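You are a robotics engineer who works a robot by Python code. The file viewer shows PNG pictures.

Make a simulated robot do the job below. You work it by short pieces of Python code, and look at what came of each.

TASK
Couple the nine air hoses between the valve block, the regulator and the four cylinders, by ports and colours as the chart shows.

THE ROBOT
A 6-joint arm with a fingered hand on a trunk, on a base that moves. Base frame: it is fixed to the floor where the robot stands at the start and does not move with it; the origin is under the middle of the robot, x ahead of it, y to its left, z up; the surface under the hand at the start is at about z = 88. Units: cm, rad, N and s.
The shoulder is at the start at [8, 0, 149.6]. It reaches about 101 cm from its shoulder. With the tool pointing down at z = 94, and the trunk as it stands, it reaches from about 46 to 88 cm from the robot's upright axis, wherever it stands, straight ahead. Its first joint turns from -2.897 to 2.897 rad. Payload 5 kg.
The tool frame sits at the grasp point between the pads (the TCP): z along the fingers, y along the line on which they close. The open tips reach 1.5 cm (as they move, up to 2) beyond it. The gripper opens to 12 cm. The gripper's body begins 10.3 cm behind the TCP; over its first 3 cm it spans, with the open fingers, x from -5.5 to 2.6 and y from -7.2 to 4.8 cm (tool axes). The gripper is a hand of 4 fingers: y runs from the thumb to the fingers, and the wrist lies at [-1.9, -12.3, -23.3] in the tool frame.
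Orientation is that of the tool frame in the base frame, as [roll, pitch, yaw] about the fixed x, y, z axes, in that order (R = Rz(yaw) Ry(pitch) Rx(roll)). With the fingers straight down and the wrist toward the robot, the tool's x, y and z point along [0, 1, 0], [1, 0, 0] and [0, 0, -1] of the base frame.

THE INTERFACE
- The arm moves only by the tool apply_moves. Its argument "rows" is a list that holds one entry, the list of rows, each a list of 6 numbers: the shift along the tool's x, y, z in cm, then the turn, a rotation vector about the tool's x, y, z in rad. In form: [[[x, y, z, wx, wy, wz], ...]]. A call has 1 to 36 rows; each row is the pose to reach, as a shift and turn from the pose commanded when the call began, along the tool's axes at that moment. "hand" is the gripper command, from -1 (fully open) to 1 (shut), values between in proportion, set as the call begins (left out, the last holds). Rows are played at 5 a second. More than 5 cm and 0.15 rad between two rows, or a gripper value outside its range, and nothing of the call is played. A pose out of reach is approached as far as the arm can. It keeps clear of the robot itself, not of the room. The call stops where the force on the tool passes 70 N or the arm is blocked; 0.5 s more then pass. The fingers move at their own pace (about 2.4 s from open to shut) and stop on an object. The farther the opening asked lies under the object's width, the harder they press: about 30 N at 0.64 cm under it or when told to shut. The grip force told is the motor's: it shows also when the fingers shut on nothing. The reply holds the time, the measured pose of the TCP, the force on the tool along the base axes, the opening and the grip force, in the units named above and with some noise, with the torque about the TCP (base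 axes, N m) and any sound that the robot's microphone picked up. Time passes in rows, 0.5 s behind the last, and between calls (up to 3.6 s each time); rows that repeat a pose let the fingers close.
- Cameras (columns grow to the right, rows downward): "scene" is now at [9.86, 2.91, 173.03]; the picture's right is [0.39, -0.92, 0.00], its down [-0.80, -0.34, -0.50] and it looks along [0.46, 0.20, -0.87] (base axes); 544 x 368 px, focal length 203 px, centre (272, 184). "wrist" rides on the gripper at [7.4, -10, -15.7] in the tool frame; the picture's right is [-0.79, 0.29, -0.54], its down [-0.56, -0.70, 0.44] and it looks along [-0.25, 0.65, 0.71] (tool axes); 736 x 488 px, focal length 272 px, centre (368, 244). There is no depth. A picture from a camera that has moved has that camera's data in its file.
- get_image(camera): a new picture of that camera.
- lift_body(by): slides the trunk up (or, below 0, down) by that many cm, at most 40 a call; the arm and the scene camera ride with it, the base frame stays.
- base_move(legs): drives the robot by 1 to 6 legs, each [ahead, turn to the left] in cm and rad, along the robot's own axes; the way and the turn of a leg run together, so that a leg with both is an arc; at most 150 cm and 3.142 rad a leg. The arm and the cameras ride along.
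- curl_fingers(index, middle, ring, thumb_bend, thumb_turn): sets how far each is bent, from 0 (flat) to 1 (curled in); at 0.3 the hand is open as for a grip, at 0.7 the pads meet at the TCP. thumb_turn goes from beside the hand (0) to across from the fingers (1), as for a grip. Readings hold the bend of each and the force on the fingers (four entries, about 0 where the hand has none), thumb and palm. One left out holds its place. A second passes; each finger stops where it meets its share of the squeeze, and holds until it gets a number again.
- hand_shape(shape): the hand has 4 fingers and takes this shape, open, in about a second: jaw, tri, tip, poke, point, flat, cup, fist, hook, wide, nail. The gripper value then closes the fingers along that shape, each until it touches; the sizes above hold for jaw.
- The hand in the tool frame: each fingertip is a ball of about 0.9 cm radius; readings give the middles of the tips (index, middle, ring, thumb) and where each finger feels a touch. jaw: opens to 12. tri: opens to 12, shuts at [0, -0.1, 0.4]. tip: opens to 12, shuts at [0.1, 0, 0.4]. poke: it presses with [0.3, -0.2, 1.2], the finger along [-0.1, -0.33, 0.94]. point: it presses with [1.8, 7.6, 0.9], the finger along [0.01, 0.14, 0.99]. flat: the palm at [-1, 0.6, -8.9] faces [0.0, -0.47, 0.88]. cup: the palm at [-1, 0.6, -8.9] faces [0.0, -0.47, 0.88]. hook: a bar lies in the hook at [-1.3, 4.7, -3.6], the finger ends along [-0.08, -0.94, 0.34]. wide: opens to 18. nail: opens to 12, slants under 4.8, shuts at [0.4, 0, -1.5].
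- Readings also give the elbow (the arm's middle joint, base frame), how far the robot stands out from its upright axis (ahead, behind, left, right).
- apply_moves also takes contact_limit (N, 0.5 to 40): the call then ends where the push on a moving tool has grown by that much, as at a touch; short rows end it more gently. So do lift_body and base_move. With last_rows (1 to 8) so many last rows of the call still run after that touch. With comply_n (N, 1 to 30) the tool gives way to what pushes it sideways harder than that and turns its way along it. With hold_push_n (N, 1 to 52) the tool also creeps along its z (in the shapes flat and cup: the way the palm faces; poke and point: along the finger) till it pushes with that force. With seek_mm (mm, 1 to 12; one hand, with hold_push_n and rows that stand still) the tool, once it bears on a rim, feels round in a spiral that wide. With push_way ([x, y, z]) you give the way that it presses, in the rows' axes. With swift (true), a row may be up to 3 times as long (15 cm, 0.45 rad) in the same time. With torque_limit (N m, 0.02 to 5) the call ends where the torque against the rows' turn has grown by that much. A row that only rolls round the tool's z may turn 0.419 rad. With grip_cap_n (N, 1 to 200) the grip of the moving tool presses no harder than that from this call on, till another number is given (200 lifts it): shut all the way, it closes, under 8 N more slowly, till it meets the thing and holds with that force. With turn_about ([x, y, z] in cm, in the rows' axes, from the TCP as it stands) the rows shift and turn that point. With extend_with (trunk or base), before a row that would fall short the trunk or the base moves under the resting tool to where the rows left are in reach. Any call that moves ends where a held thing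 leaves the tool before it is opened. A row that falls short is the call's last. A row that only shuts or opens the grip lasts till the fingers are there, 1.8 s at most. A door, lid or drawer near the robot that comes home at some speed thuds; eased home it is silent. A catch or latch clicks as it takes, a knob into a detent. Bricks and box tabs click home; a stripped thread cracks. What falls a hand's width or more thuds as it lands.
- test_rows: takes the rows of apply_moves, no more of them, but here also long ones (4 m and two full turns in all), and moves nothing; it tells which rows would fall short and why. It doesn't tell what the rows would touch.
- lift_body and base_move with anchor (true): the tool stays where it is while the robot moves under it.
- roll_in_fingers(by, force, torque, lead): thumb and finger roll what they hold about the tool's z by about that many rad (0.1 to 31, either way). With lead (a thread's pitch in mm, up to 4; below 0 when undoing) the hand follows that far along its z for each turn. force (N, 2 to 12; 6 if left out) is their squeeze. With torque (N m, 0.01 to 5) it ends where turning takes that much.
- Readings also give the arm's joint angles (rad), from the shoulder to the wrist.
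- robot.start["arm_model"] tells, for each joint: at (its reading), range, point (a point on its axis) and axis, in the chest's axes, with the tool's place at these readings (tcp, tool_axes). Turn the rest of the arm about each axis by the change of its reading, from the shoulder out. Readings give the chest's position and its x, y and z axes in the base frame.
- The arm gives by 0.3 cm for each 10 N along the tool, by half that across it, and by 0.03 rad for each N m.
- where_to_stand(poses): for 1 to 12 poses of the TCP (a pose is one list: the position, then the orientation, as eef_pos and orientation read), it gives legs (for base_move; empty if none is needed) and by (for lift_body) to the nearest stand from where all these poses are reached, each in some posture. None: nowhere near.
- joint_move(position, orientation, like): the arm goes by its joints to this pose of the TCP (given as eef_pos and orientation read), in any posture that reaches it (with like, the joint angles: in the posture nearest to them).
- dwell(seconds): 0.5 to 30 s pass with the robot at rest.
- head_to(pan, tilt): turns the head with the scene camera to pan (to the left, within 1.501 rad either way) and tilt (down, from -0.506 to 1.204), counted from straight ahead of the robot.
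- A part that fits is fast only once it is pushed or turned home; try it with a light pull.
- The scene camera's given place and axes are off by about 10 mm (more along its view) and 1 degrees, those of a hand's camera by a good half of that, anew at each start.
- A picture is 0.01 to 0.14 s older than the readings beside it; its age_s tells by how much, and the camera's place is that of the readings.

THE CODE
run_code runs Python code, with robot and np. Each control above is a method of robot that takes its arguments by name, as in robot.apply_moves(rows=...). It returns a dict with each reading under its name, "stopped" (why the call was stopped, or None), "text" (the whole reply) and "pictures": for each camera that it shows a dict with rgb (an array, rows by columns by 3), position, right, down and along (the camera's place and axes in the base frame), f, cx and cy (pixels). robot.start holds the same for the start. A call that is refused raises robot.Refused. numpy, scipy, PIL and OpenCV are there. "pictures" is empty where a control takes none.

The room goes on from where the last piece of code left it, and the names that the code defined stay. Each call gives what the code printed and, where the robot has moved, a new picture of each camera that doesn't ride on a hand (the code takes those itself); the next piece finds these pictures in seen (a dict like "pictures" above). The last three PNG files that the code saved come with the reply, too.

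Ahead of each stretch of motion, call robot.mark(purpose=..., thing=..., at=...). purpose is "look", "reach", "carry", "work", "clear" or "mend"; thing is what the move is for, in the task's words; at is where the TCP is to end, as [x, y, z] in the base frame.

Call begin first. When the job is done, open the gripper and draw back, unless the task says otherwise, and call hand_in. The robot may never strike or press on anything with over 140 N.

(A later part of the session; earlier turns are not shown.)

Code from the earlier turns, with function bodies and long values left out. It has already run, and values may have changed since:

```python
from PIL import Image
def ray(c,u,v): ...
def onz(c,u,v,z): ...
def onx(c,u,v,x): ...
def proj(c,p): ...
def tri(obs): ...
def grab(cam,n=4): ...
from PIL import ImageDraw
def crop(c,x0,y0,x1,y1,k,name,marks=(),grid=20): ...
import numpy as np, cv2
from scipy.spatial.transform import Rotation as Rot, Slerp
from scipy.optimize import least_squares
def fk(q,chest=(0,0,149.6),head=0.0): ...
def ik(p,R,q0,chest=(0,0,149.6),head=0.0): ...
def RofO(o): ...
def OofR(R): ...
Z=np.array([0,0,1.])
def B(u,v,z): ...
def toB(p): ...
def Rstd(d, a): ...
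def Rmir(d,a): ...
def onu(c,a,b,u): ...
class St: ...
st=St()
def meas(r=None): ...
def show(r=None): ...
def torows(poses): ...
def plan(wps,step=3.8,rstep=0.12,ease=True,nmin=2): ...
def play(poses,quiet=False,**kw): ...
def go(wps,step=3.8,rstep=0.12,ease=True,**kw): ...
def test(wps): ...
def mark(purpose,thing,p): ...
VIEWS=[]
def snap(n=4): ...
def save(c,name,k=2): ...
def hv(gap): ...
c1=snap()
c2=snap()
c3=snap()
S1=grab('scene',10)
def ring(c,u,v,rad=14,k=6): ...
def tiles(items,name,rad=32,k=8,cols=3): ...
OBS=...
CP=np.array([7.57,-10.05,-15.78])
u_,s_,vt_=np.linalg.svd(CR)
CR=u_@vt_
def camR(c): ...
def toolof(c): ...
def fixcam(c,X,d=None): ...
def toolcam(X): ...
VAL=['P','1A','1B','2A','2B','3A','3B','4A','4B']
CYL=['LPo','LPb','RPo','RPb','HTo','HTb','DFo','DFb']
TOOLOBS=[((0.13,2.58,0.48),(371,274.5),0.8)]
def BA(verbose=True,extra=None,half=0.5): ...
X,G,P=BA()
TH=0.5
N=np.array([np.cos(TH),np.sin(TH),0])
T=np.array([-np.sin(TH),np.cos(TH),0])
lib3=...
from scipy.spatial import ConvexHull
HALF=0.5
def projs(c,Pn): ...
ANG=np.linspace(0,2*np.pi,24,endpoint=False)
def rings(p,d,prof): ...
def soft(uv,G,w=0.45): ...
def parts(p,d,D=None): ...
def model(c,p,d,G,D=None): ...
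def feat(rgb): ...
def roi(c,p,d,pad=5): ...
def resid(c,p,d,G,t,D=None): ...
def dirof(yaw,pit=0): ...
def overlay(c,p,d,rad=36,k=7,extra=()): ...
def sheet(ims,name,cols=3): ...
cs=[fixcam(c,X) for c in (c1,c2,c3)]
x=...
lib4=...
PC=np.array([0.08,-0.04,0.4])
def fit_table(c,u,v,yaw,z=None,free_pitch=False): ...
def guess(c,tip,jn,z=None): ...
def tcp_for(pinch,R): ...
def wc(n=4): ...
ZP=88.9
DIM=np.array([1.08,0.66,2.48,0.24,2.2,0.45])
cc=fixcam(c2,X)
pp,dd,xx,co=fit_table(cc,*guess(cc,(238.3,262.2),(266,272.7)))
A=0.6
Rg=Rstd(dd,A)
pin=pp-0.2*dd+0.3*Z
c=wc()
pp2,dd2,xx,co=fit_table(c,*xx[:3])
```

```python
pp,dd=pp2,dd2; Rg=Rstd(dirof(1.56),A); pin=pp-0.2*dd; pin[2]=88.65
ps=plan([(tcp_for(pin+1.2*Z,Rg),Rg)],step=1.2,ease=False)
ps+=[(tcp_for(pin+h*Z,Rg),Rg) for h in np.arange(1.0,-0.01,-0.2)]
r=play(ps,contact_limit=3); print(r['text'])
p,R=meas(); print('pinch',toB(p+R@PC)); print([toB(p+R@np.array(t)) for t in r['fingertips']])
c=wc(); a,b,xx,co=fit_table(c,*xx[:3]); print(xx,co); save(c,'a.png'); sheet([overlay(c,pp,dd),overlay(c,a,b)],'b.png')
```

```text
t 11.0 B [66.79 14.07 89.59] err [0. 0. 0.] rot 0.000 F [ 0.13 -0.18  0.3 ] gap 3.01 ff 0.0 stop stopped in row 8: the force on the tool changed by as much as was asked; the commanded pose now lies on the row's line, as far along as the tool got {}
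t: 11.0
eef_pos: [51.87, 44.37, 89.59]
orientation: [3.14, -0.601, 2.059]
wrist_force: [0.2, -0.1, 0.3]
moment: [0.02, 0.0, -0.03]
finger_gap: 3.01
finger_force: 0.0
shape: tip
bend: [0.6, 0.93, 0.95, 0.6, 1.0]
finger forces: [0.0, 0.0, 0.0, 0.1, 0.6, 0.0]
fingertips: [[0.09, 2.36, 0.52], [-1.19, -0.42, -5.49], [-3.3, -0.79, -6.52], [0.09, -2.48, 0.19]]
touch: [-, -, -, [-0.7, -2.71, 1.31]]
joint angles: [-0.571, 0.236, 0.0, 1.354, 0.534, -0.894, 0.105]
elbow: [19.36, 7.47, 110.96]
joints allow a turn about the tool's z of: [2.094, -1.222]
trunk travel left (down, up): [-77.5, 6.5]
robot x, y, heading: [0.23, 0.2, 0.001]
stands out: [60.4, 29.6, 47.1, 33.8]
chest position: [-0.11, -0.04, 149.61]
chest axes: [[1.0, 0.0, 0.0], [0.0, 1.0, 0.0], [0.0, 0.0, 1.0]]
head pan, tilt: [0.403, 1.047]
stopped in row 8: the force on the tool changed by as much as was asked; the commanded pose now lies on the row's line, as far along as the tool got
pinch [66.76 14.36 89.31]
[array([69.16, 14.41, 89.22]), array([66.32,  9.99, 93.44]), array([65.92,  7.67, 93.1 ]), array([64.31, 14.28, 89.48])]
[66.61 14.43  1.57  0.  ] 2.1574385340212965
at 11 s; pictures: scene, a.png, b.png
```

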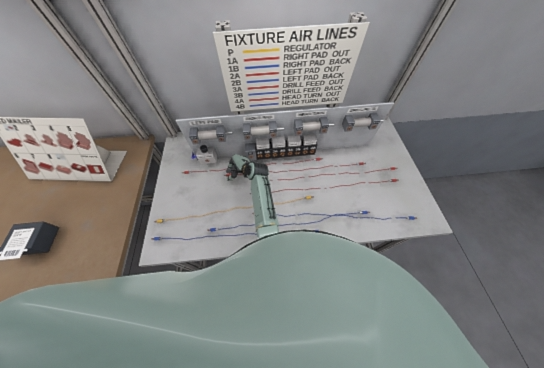

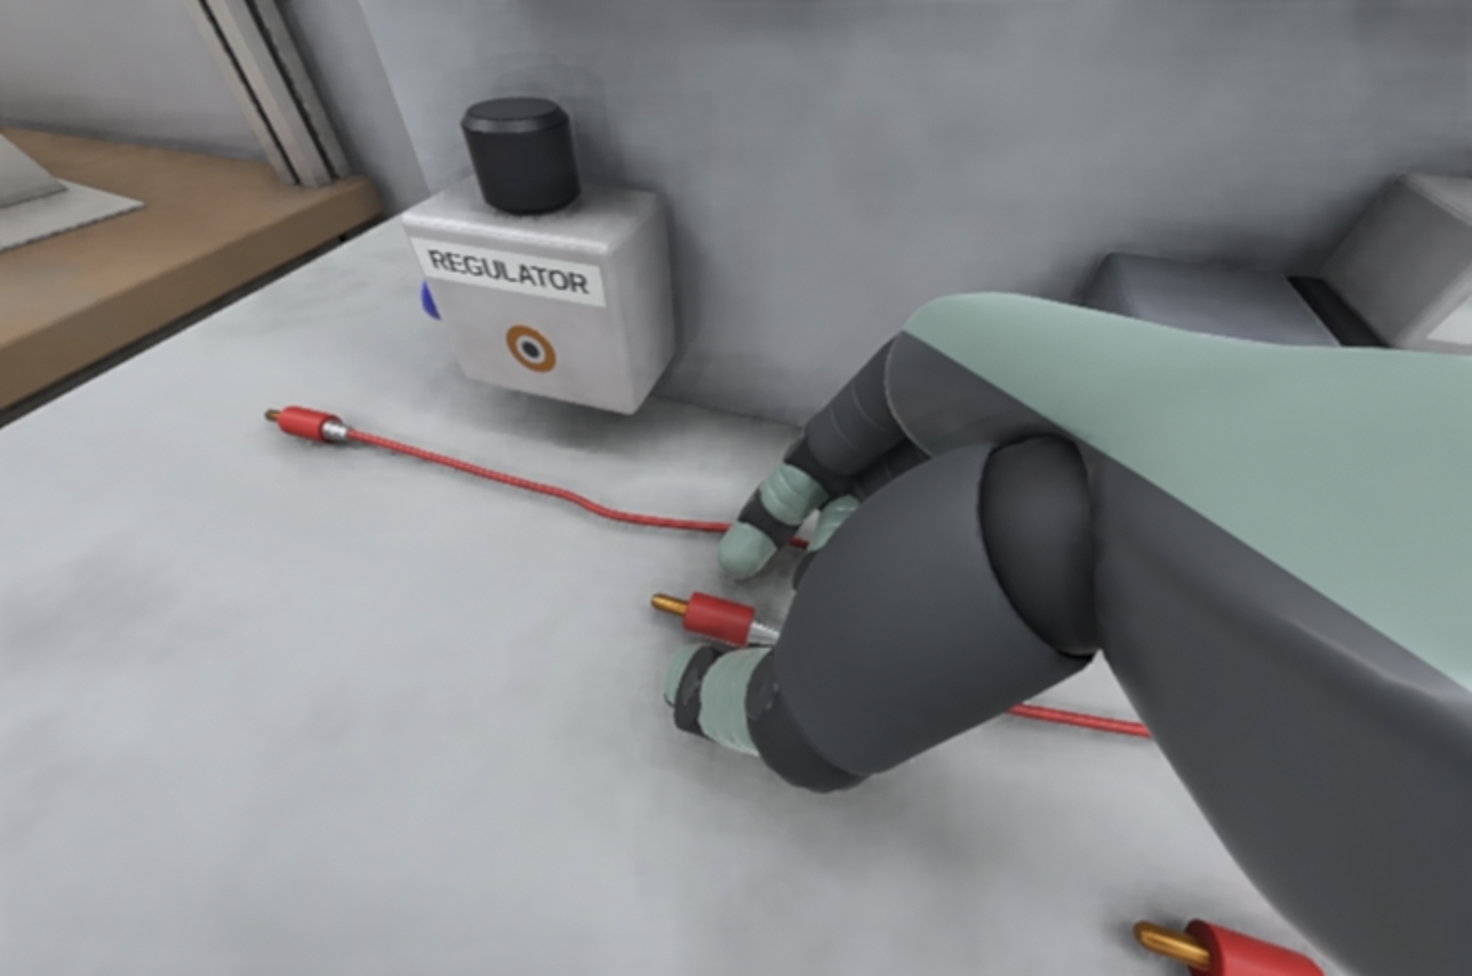

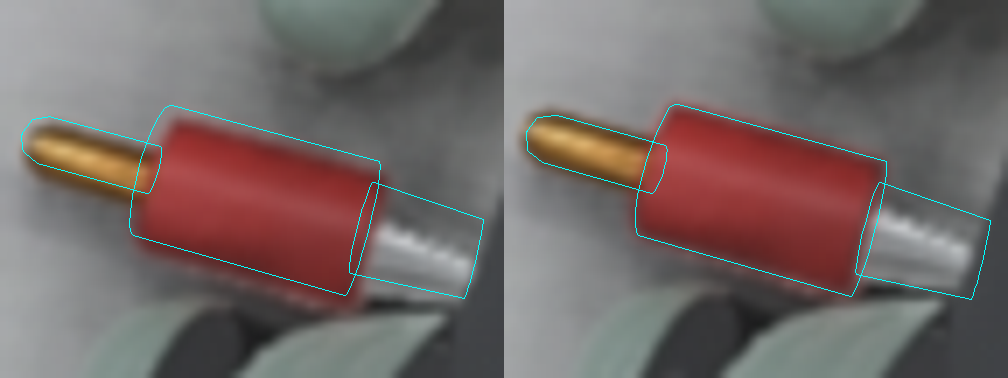

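```python
ZP=88.78
a,b,xx,co=fit_table(c,*xx[:3]); print(xx,co)
pin=a-0.2*b; pin[2]=89.12
r=play([(tcp_for(pin,Rg),Rg)]*5,hand=1,grip_cap_n=25); print(r['text'])
c=wc(); save(c,'a.png'); sheet([overlay(c,a,b,k=10)],'b.png')
```

```text
[66.68 14.46  1.57  0.  ] 2.467665511587772
t 12.5 B [66.71 14.08 89.94] err [-0.    0.12  0.54] rot 0.009 F [ 0.21  0.8  11.8 ] gap 0.66 ff 22.0 stop None {}
t: 12.5
eef_pos: [51.79, 44.34, 89.94]
orientation: [3.133, -0.604, 2.069]
wrist_force: [-0.2, 0.8, 11.8]
mean force: [-0.59, -0.55, 3.68]
moment: [0.22, -0.02, -0.06]
finger_gap: 0.66
finger_force: 22.0
shape: tip
bend: [0.71, 0.95, 0.97, 0.67, 1.0]
finger forces: [17.4, 0.0, 0.0, 0.0, 16.0, 0.0]
fingertips: [[0.4, 0.27, 0.37], [-1.19, -0.39, -5.94], [-3.28, -0.8, -6.91], [0.28, -0.91, 0.21]]
touch: [[-0.08, 0.21, 1.01], -, -, [-0.01, -0.51, 0.51]]
joint angles: [-0.565, 0.237, 0.0, 1.36, 0.546, -0.901, 0.091]
elbow: [19.08, 7.13, 111.17]
joints allow a turn about the tool's z of: [2.094, -1.222]
trunk travel left (down, up): [-77.5, 6.5]
robot x, y, heading: [0.23, 0.2, 0.001]
stands out: [60.5, 29.6, 46.3, 33.8]
chest position: [-0.0, -0.06, 149.55]
chest axes: [[1.0, 0.0, 0.0005], [0.0, 1.0, 0.0003], [-0.0005, -0.0003, 1.0]]
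head pan, tilt: [0.403, 1.047]
at 13 s; pictures: scene, a.png, b.png
```

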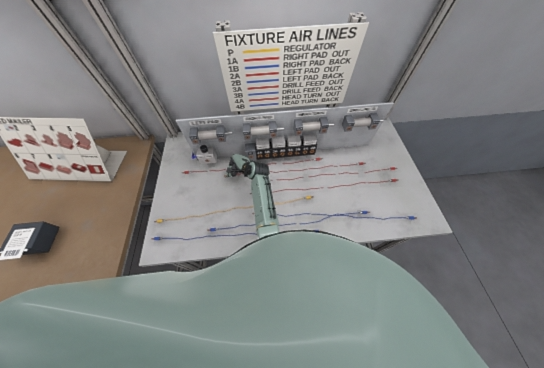

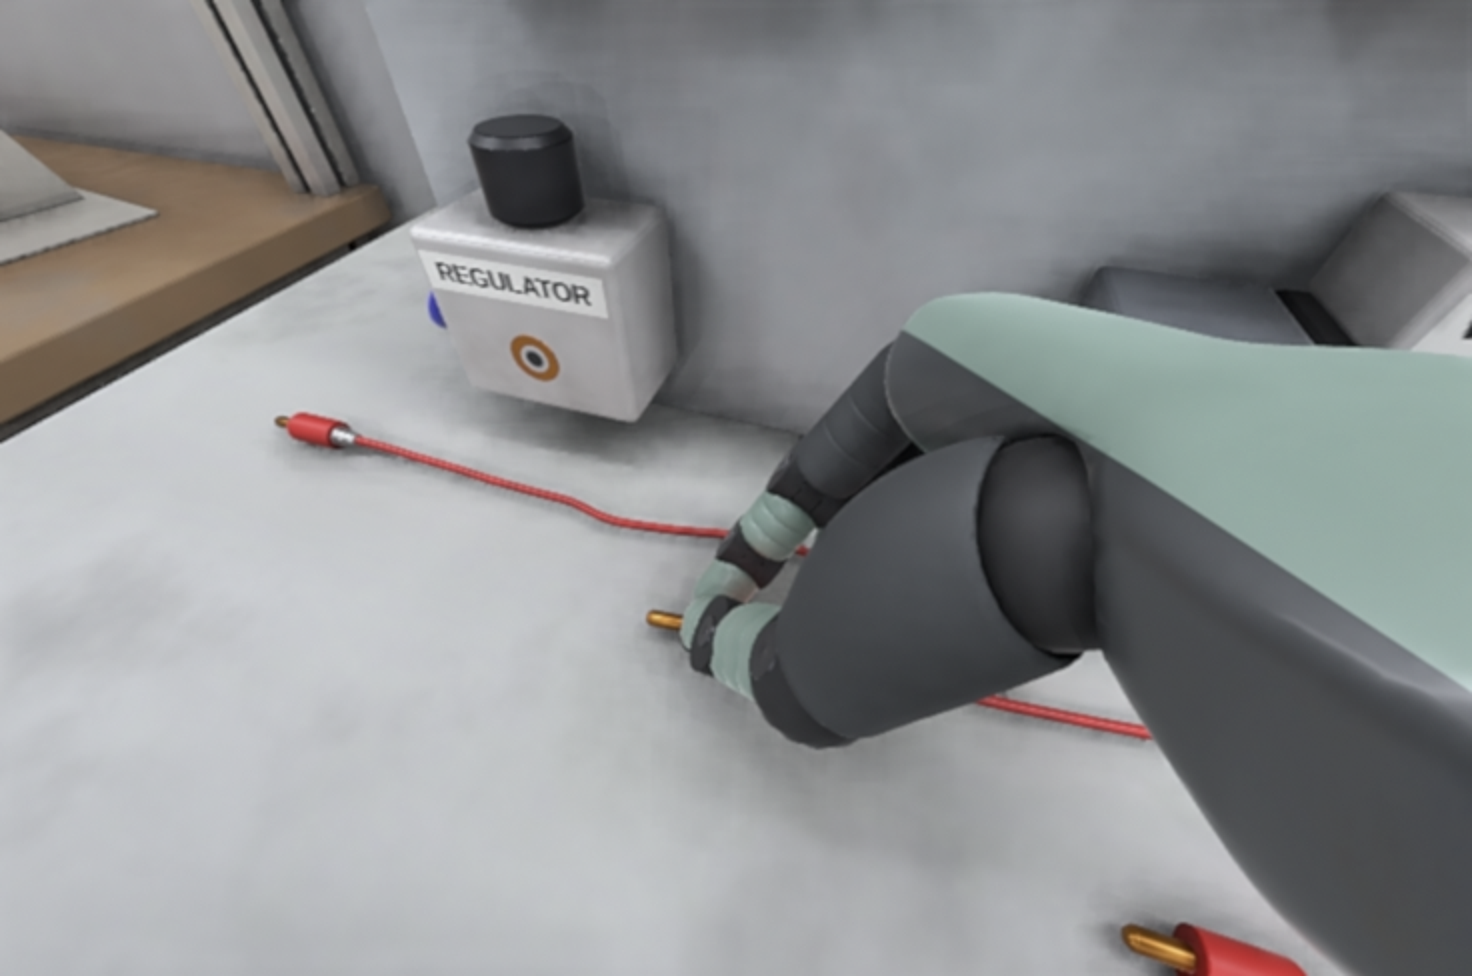

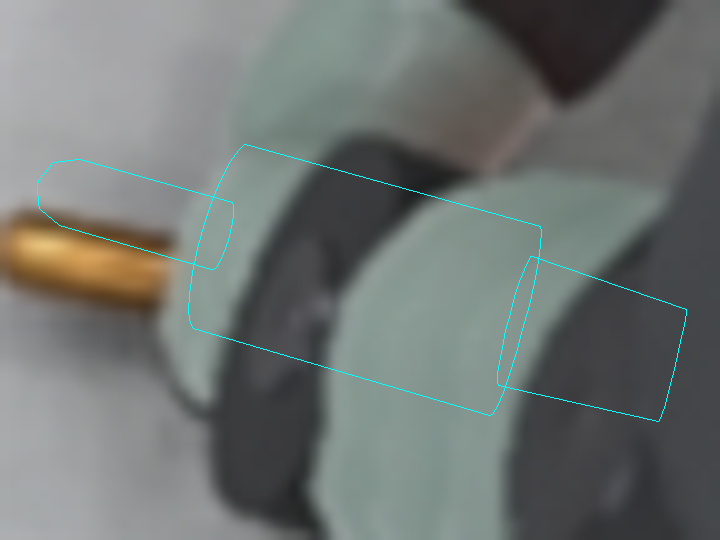

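```python
mark('mend','left end of the second red hose',st.p+0.3*Z)
r=play([(st.p+0.3*Z,Rg)]*2,hand=hv(2.4)); print(r['text'])
c=wc(); a,b,xx,co=fit_table(c,*xx[:3]); print(xx,co); sheet([overlay(c,a,b,rad=70,k=9)],'b.png')
```

```text
t 13.5 B [66.65 14.12 89.67] err [-0.07  0.15 -0.03] rot 0.006 F [-0.13  0.18 -0.5 ] gap 2.21 ff 0.0 stop None {}
t: 13.5
eef_pos: [51.72, 44.34, 89.67]
orientation: [3.141, -0.602, 2.066]
wrist_force: [-0.2, 0.1, -0.5]
moment: [-0.04, -0.03, 0.0]
finger_gap: 2.21
finger_force: 0.0
shape: tip
bend: [0.61, 0.93, 0.95, 0.61, 1.0]
finger forces: [0.0, 0.0, 0.1, 0.0, 0.1, 0.0]
fingertips: [[0.06, 1.99, 0.57], [-1.21, -0.4, -5.49], [-3.34, -0.8, -6.44], [-0.05, -2.58, 0.42]]
joint angles: [-0.569, 0.234, 0.0, 1.361, 0.541, -0.904, 0.094]
elbow: [19.12, 7.17, 111.09]
joints allow a turn about the tool's z of: [2.094, -1.222]
trunk travel left (down, up): [-77.5, 6.5]
robot x, y, heading: [0.23, 0.2, 0.001]
stands out: [60.3, 29.6, 46.9, 33.8]
chest position: [0.0, 0.06, 149.62]
chest axes: [[1.0, -0.0001, -0.0002], [0.0001, 1.0, -0.0003], [0.0002, 0.0003, 1.0]]
head pan, tilt: [0.403, 1.047]
[66.52 14.41  1.65  0.  ] 2.4634617667468346
at 14 s; pictures: scene, b.png
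```

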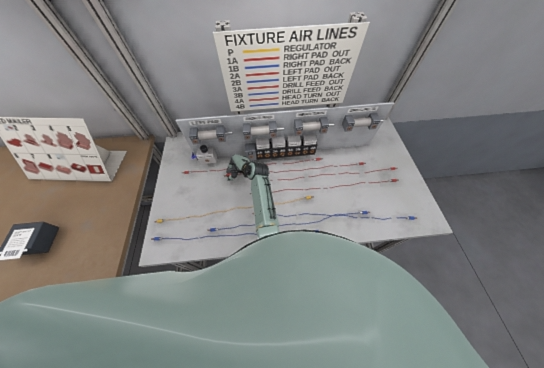

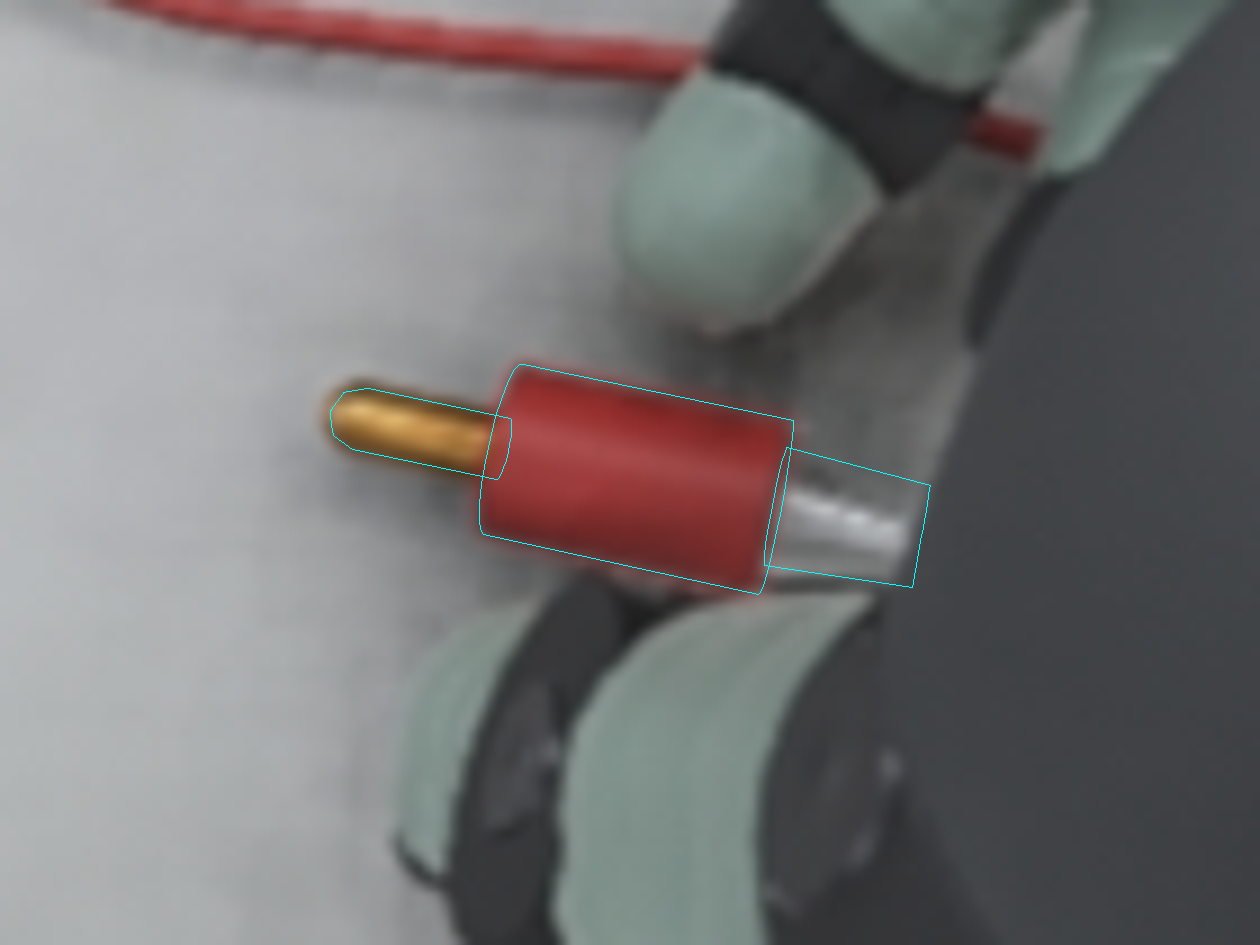

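```python
Rg=Rstd(dirof(1.60),A)
pin=a-0.1*b+0.1*N; pin[2]=89.25
mark('reach','left end of the second red hose',tcp_for(pin,Rg))
r=play([(tcp_for(pin,Rg),Rg)]*2)
dn=[float(x) for x in st.R.T@(-Z)]
r=play([(st.p,st.R)]*8,hand=1,grip_cap_n=5,hold_push_n=3,push_way=dn); print(r['text'])
c=wc(); sheet([overlay(c,a,b,rad=70,k=9)],'b.png')
```

```text
t 14.3 B [66.65 14.12 89.62] err [-0.02  0.11  0.09] rot 0.003 F [ 1.38 -0.18  1.8 ] gap 2.27 ff 0.0 stop None {}
t 17.8 B [66.6  14.01 89.59] err [0. 0. 0.] rot 0.000 F [-0.05 -0.09  3.1 ] gap 0.66 ff 5.2 stop None {}
t: 17.8
eef_pos: [51.73, 44.22, 89.59]
orientation: [3.14, -0.6, 2.104]
wrist_force: [0.0, -0.1, 3.1]
mean force: [-0.01, -0.08, 2.48]
moment: [-0.02, 0.01, 0.01]
finger_gap: 0.66
finger_force: 5.2
shape: tip
bend: [0.69, 0.99, 1.0, 0.68, 1.0]
finger forces: [3.4, 0.0, 0.0, 0.0, 5.6, 0.0]
fingertips: [[0.27, 0.99, 0.39], [-1.07, -0.38, -6.6], [-3.3, -0.55, -7.59], [0.14, -1.21, 0.34]]
touch: [[0.08, 0.59, 0.61], -, -, [-0.16, -0.79, 0.93]]
joint angles: [-0.557, 0.25, 0.0, 1.333, 0.579, -0.92, 0.035]
elbow: [19.83, 7.24, 110.88]
joints allow a turn about the tool's z of: [2.094, -1.047]
trunk travel left (down, up): [-77.5, 6.5]
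robot x, y, heading: [0.23, 0.2, 0.001]
stands out: [60.6, 29.6, 46.6, 33.8]
chest position: [-0.03, -0.04, 149.63]
chest axes: [[1.0, 0.0, 0.0002], [0.0, 1.0, 0.0001], [-0.0002, -0.0001, 1.0]]
head pan, tilt: [0.403, 1.047]
at 18 s; pictures: scene, b.png
```

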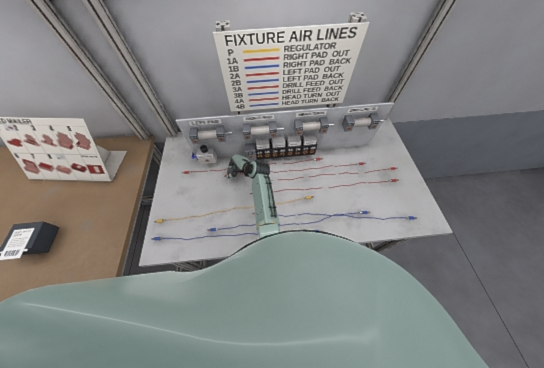

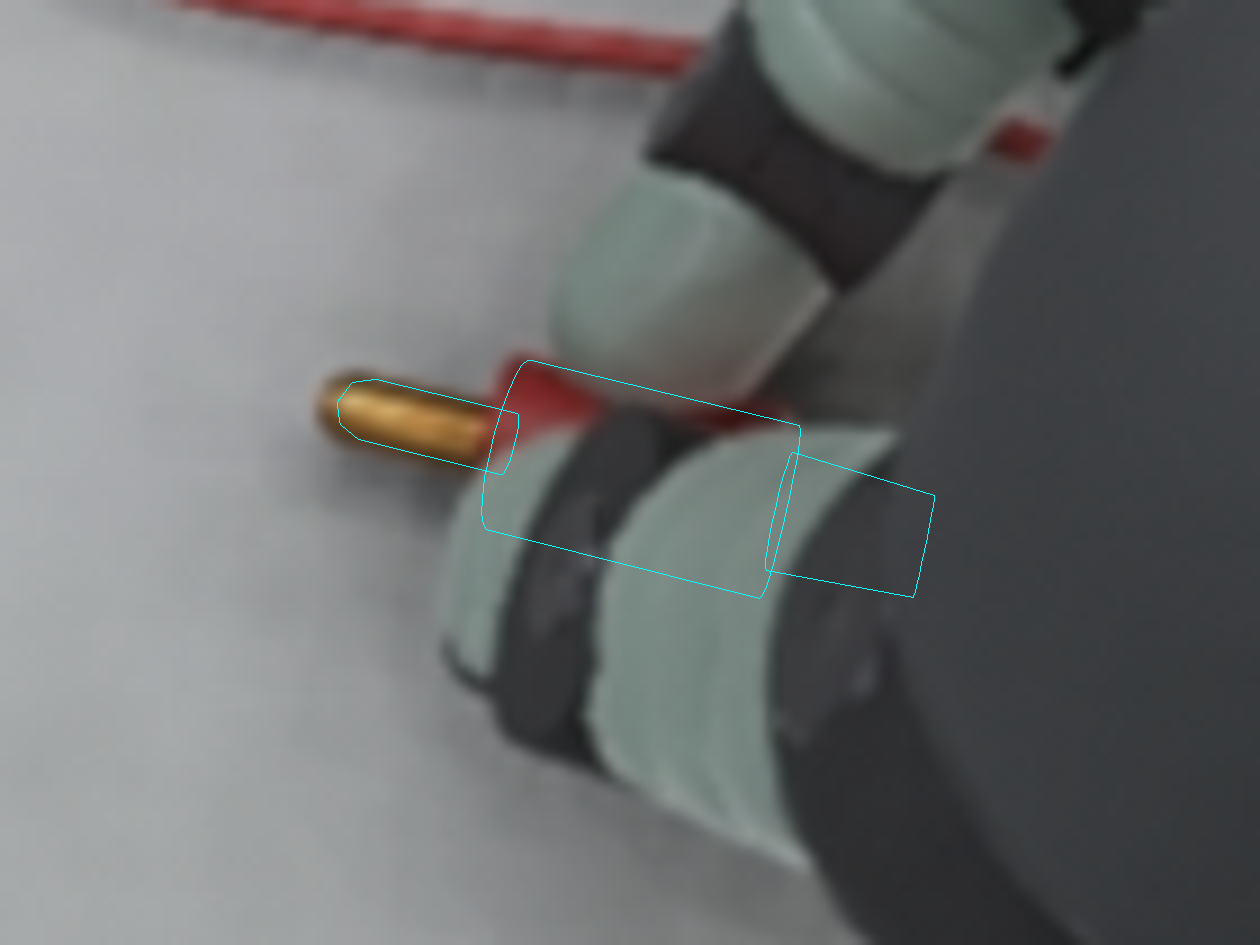

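```python
mark('carry','second red hose to port 2A',st.p+4*Z)
r=play([(st.p+h*Z,st.R) for h in (0.4,1.0,1.8,2.6,3.4,4.0)]); print(r['text'])
c=wc(); save(c,'a.png'); sheet([overlay(c,a+4*Z,b,rad=70,k=9)],'b.png')
```

```text
t 19.0 B [66.59 14.16 91.1 ] err [0. 0. 0.] rot 0.000 F [0.43 0.79 0.3 ] gap 0.0 ff 3.4 stop stopped in row 5: the held thing left the tool; the commanded pose is now the measured one {}
t: 19.0
eef_pos: [51.65, 44.35, 91.1]
orientation: [-3.141, -0.6, 2.103]
wrist_force: [0.0, 0.9, 0.3]
moment: [0.02, -0.01, -0.02]
finger_gap: 0.0
finger_force: 3.4
shape: tip
bend: [0.68, 0.93, 0.95, 0.7, 1.0]
finger forces: [0.0, 0.0, 0.0, 0.0, 0.0, 0.0]
fingertips: [[0.29, 0.79, 0.51], [-1.09, -0.4, -5.6], [-3.31, -0.73, -6.57], [-0.06, -0.77, 0.35]]
joint angles: [-0.559, 0.246, 0.0, 1.386, 0.559, -0.96, 0.068]
elbow: [19.72, 7.15, 111.18]
joints allow a turn about the tool's z of: [2.094, -1.222]
trunk travel left (down, up): [-77.5, 6.5]
robot x, y, heading: [0.23, 0.2, 0.001]
stands out: [60.6, 29.6, 46.5, 33.8]
chest position: [0.02, 0.0, 149.63]
chest axes: [[1.0, 0.0, -0.0001], [0.0, 1.0, -0.0002], [0.0001, 0.0002, 1.0]]
head pan, tilt: [0.403, 1.047]
stopped in row 5: the held thing left the tool; the commanded pose is now the measured one
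at 19 s; pictures: scene, a.png, b.png
```

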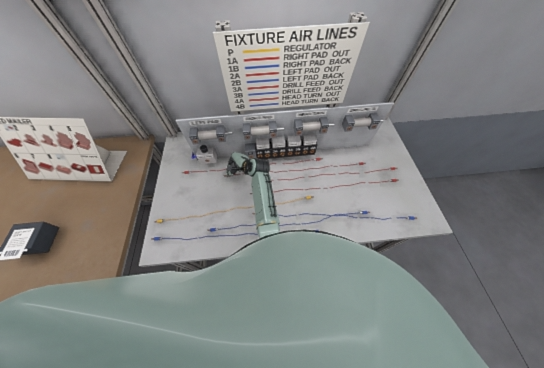

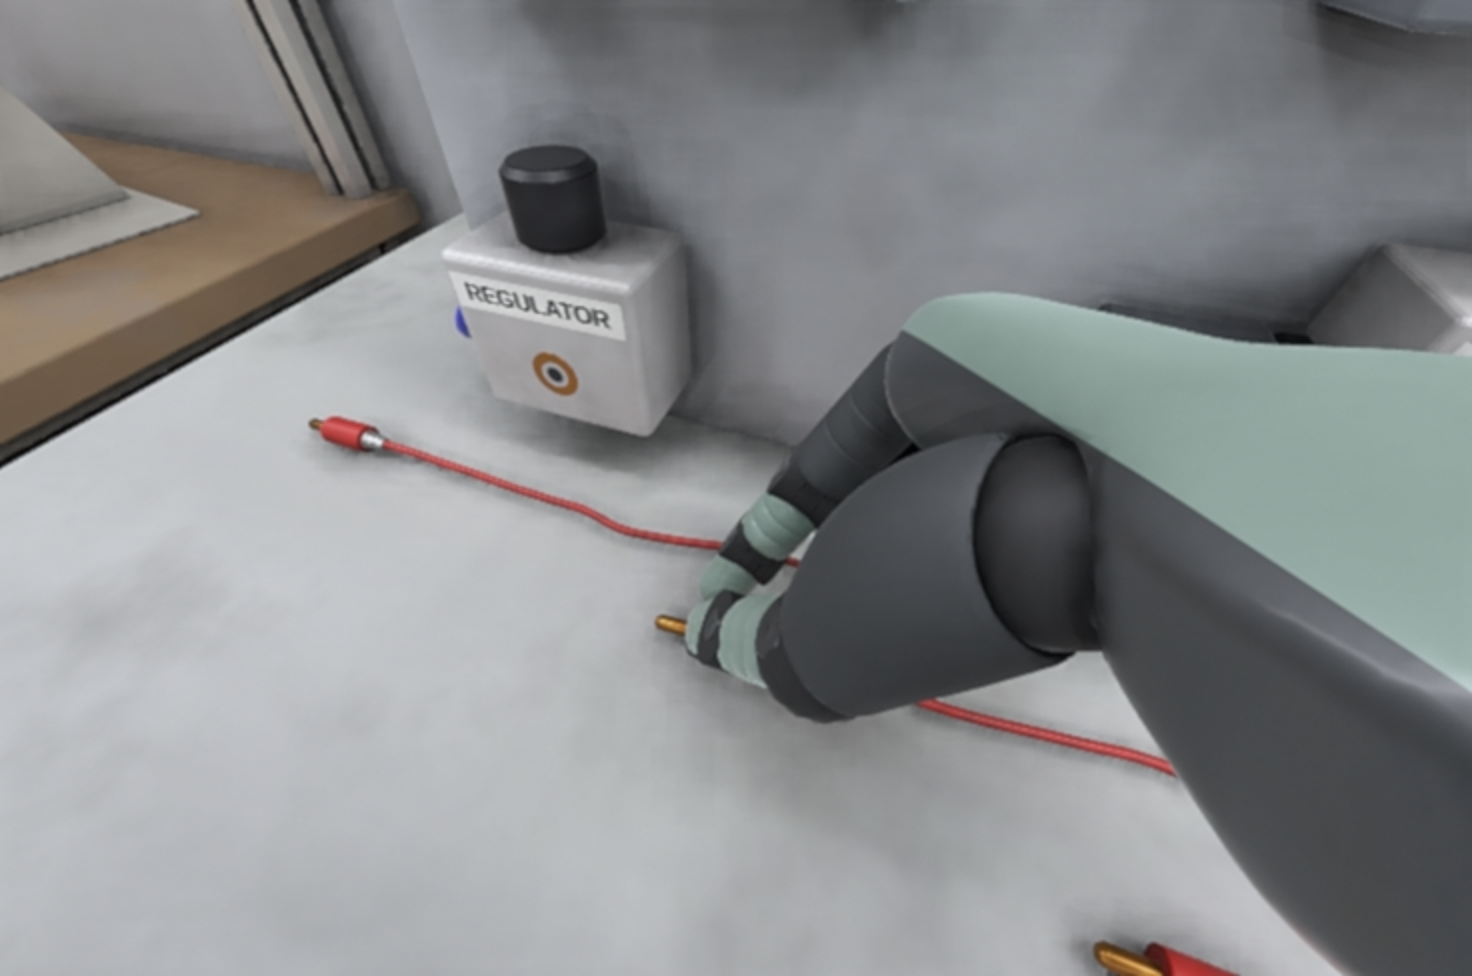

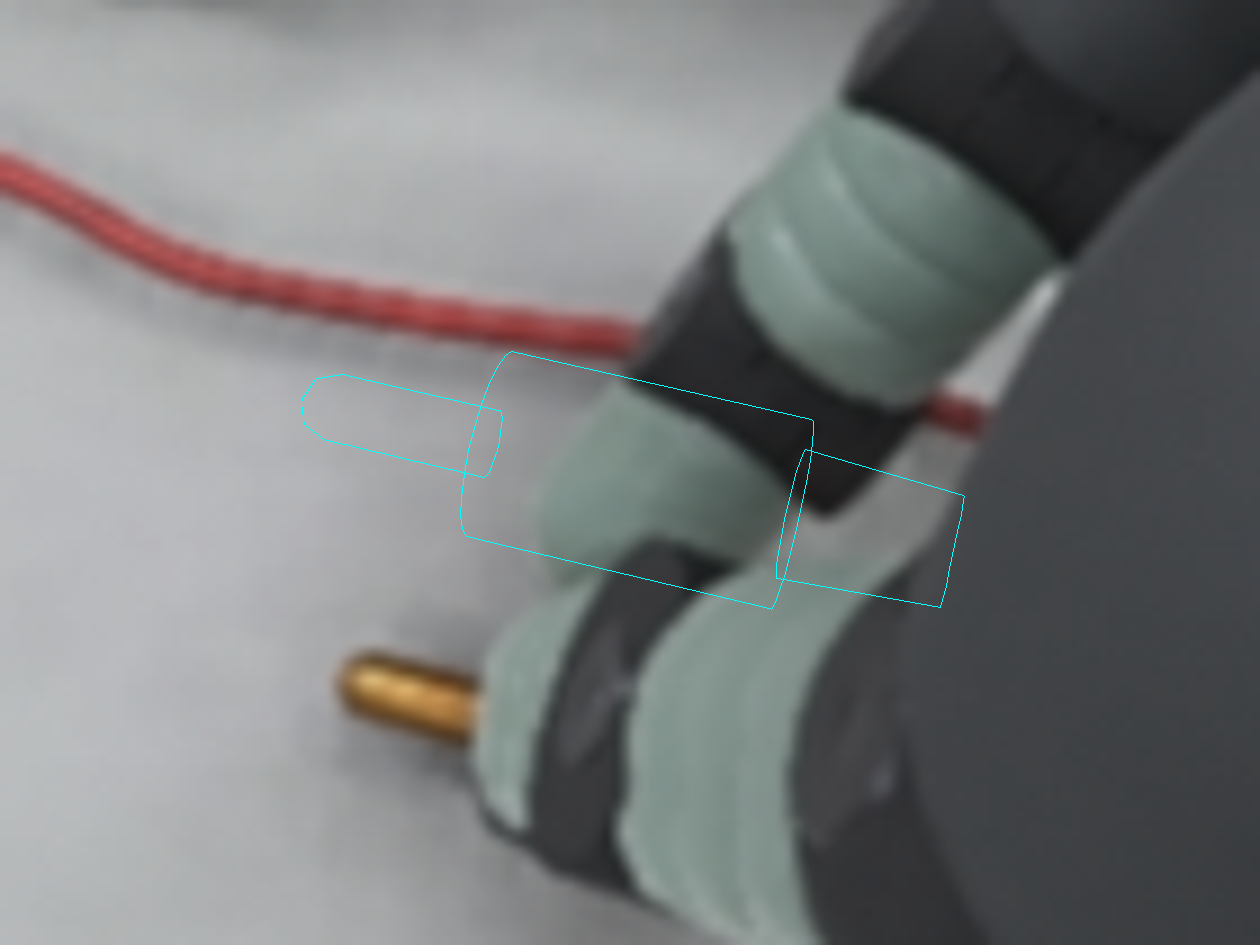

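```python
mark('mend','left end of the second red hose',st.p)
r=robot.hand_shape(shape='nail'); st.r=r; print(r['fingertips'],r['bend'],r['finger_gap'])
r=play([(st.p,st.R)],hand=hv(2.4)); print(r['text'])
c=wc(); save(c,'a.png'); crop(c,310,190,460,400,5,'b.png')
```

```text
[[-0.05, 6.37, 0.53], [-1.09, -0.4, -5.6], [-3.27, -0.68, -6.47], [0.03, -6.67, 0.27]] [0.33, 0.93, 0.95, 0.32, 0.99] 11.3
t 22.5 B [66.59 14.16 91.13] err [0.   0.   0.03] rot 0.002 F [-0.29  0.73  1.6 ] gap 2.31 ff 0.0 stop None {}
t: 22.5
eef_pos: [51.65, 44.35, 91.13]
orientation: [3.14, -0.6, 2.104]
wrist_force: [-0.6, 0.5, 1.6]
mean force: [0.01, 0.0, 0.06]
moment: [0.03, -0.01, 0.01]
finger_gap: 2.31
finger_force: 0.0
shape: nail
bend: [0.72, 0.93, 0.95, 0.48, 1.0]
finger forces: [0.0, 0.0, 0.0, 0.1, 0.1, 0.1]
fingertips: [[0.36, 2.05, -1.52], [-1.22, -0.36, -5.64], [-3.27, -0.83, -6.6], [0.3, -2.21, -1.56]]
joint angles: [-0.559, 0.246, 0.0, 1.386, 0.559, -0.96, 0.068]
elbow: [19.72, 7.15, 111.18]
joints allow a turn about the tool's z of: [2.094, -1.222]
trunk travel left (down, up): [-77.5, 6.5]
robot x, y, heading: [0.23, 0.2, 0.001]
stands out: [60.6, 29.6, 47.0, 33.8]
chest position: [0.01, -0.02, 149.63]
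chest axes: [[1.0, 0.0, 0.0], [0.0, 1.0, -0.0001], [0.0, 0.0001, 1.0]]
head pan, tilt: [0.403, 1.047]
at 22 s; pictures: scene, a.png, b.png
```

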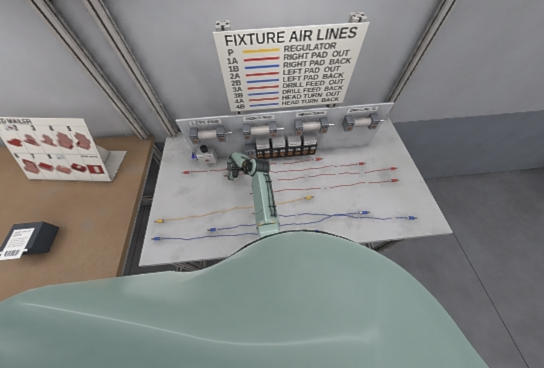

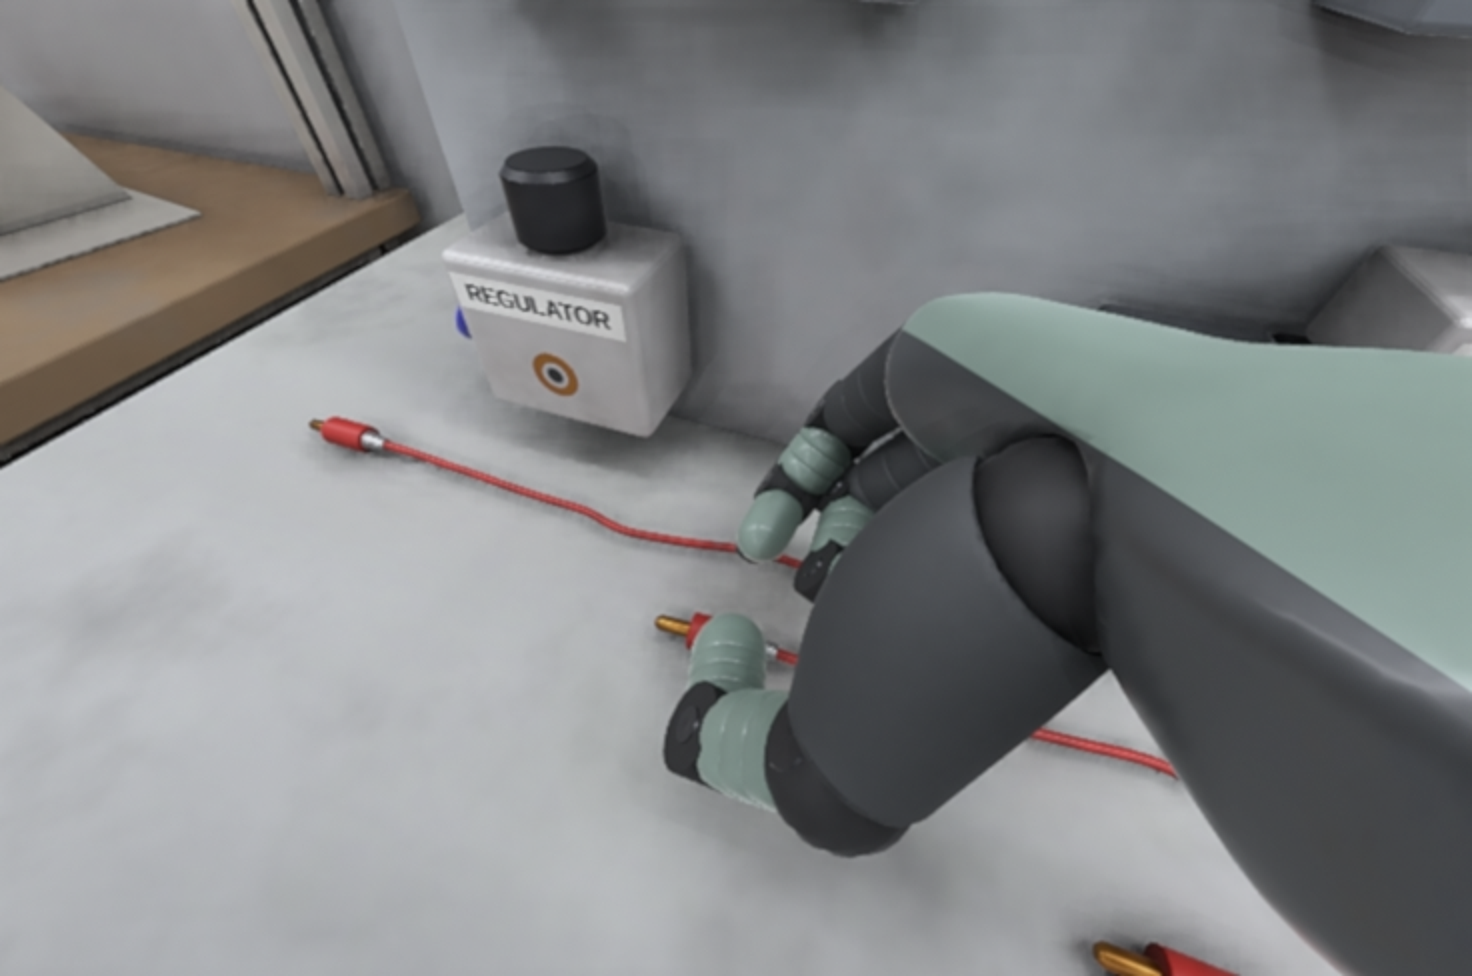

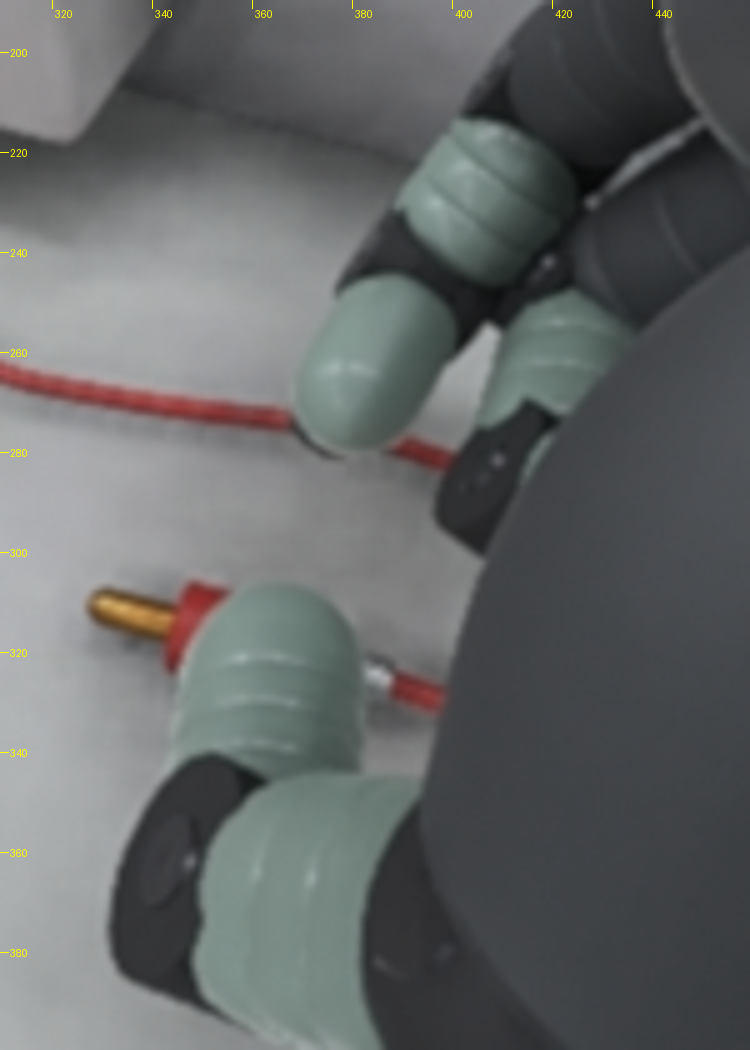

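```python
tc=toolcam(X)
def ontx(u,v,x):
    o,d=ray(tc,u+HALF,v+HALF); return o+d*(x-o[0])/d[0]
for nm,(u,v),xs in [('mid PIP',(418,243),(-0.3,-0.6)),('mid DIP',(407,285),(-0.3,-0.6)),('mid DIP low',(397,293),(-0.3,-0.6)),('idx PIP',(408,205),(1.2,1.6)),('idx DIP',(385,238),(1.1,1.4)),('idx tip',(381,267),(.36,)),('idx nail',(372,278),(0.4,1.0)),('th IP',(341,363),(1.2,1.5)),('th tip',(366,321),(0.3,)),('th MP',(393,380),(1.3,1.8))]:
    print(nm,[ontx(u,v,x) for x in xs])
print(projs(tc,np.array(st.r['fingertips'])))
for l in st.log[-8:]:
    print([s for s in l.split('\n') if s.startswith(('fingertips','touch','finger forces'))])
```

```text
mid PIP [array([-0.3 ,  3.64, -3.88]), array([-0.6 ,  4.17, -3.43])]
mid DIP [array([-0.3 ,  0.15, -3.86]), array([-0.6 ,  0.53, -3.4 ])]
mid DIP low [array([-0.3 , -0.12, -3.04]), array([-0.6 ,  0.26, -2.54])]
idx PIP [array([ 1.2 ,  6.46, -3.7 ]), array([ 1.6 ,  5.37, -4.48])]
idx DIP [array([ 1.1 ,  4.36, -1.7 ]), array([ 1.4 ,  3.66, -2.38])]
idx tip [array([ 0.36,  2.39, -1.14])]
idx nail [array([ 0.4 ,  1.68, -0.44]), array([ 1.  ,  0.68, -1.77])]
th IP [array([ 1.2 , -4.97, -2.27]), array([ 1.5 , -5.19, -2.93])]
th tip [array([ 0.3 , -1.96, -1.54])]
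th MP [array([ 1.3 , -6.15, -6.92]), array([ 1.8 , -6.42, -7.63])]
[[382.99 268.64]
 [439.92 291.08]
 [481.01 313.92]
 [364.9  324.67]]
['finger forces: [0.0, 0.1, 0.0, 0.0, 0.1, 0.0]', 'fingertips: [[0.09, 2.36, 0.52], [-1.19, -0.42, -5.49], [-3.3, -0.79, -6.52], [0.03, -2.44, 0.39]]']
['finger forces: [0.0, 0.0, 0.0, 0.1, 0.6, 0.0]', 'fingertips: [[0.09, 2.36, 0.52], [-1.19, -0.42, -5.49], [-3.3, -0.79, -6.52], [0.09, -2.48, 0.19]]', 'touch: [-, -, -, [-0.7, -2.71, 1.31]]']
['finger forces: [17.4, 0.0, 0.0, 0.0, 16.0, 0.0]', 'fingertips: [[0.4, 0.27, 0.37], [-1.19, -0.39, -5.94], [-3.28, -0.8, -6.91], [0.28, -0.91, 0.21]]', 'touch: [[-0.08, 0.21, 1.01], -, -, [-0.01, -0.51, 0.51]]']
['finger forces: [0.0, 0.0, 0.1, 0.0, 0.1, 0.0]', 'fingertips: [[0.06, 1.99, 0.57], [-1.21, -0.4, -5.49], [-3.34, -0.8, -6.44], [-0.05, -2.58, 0.42]]']
['finger forces: [0.0, 0.0, 0.1, 0.0, 1.5, 0.0]', 'fingertips: [[0.12, 2.14, 0.49], [-1.21, -0.4, -5.49], [-3.34, -0.8, -6.44], [-0.04, -2.15, 0.42]]', 'touch: [-, -, -, [-0.75, -2.39, 1.48]]']
['finger forces: [3.4, 0.0, 0.0, 0.0, 5.6, 0.0]', 'fingertips: [[0.27, 0.99, 0.39], [-1.07, -0.38, -6.6], [-3.3, -0.55, -7.59], [0.14, -1.21, 0.34]]', 'touch: [[0.08, 0.59, 0.61], -, -, [-0.16, -0.79, 0.93]]']
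['finger forces: [0.0, 0.0, 0.0, 0.0, 0.0, 0.0]', 'fingertips: [[0.29, 0.79, 0.51], [-1.09, -0.4, -5.6], [-3.31, -0.73, -6.57], [-0.06, -0.77, 0.35]]']
['finger forces: [0.0, 0.0, 0.0, 0.1, 0.1, 0.1]', 'fingertips: [[0.36, 2.05, -1.52], [-1.22, -0.36, -5.64], [-3.27, -0.83, -6.6], [0.3, -2.21, -1.56]]']
at 22 s; pictures: none, as the robot has not moved
```

```python
a,b,xx,co=fit_table(c,66.55,14.45,1.62); print(xx,co); im0=overlay(c,a,b)
PC=np.array([0.33,-0.08,-1.54]); A=0.55
Rg=Rstd(b,A); pin=a-0.35*b; pin[2]=88.95
ps=plan([(tcp_for(pin+0.9*Z,Rg),Rg)],step=1.0,ease=False)+[(tcp_for(pin+h*Z,Rg),Rg) for h in np.arange(.7,-0.01,-0.175)]
r=play(ps,contact_limit=3); print([s for s in r['text'].split('\n') if s.startswith(('fingertips','touch','finger forces'))])
p,R=meas(); print('pinch',toB(p+R@PC)); print([toB(p+R@np.array(t)) for t in r['fingertips']])
c=wc(); a,b,xx,co=fit_table(c,*xx[:3]); print(xx,co); sheet([im0,overlay(c,a,b,rad=60,k=8)],'b.png')
```

```text
[66.47 14.48  1.63 -0.  ] 5.929142732149635
t 25.1 B [66.67 14.59 87.56] err [ 0.13 -0.06  0.1 ] rot 0.005 F [-0.44  0.24  2.4 ] gap 2.39 ff 0.0 stop None {}
['finger forces: [0.1, 0.0, 0.3, 0.0, 2.2, 0.0]', 'fingertips: [[0.36, 2.05, -1.52], [-1.21, -0.36, -5.48], [-3.3, -0.78, -6.5], [0.3, -2.21, -1.56]]', 'touch: [-, -, [-4.39, 3.07, -3.25], [-0.21, -2.03, -0.59]]']
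pinch [66.62 14.06 89.04]
[array([68.74, 14.21, 89.04]), array([66.52, 10.66, 91.58]), array([66.23,  8.33, 91.35]), array([64.49, 13.91, 89.05])]
[66.66 14.44  1.66 -0.  ] 6.581068049823863
at 25 s; pictures: scene, b.png
```

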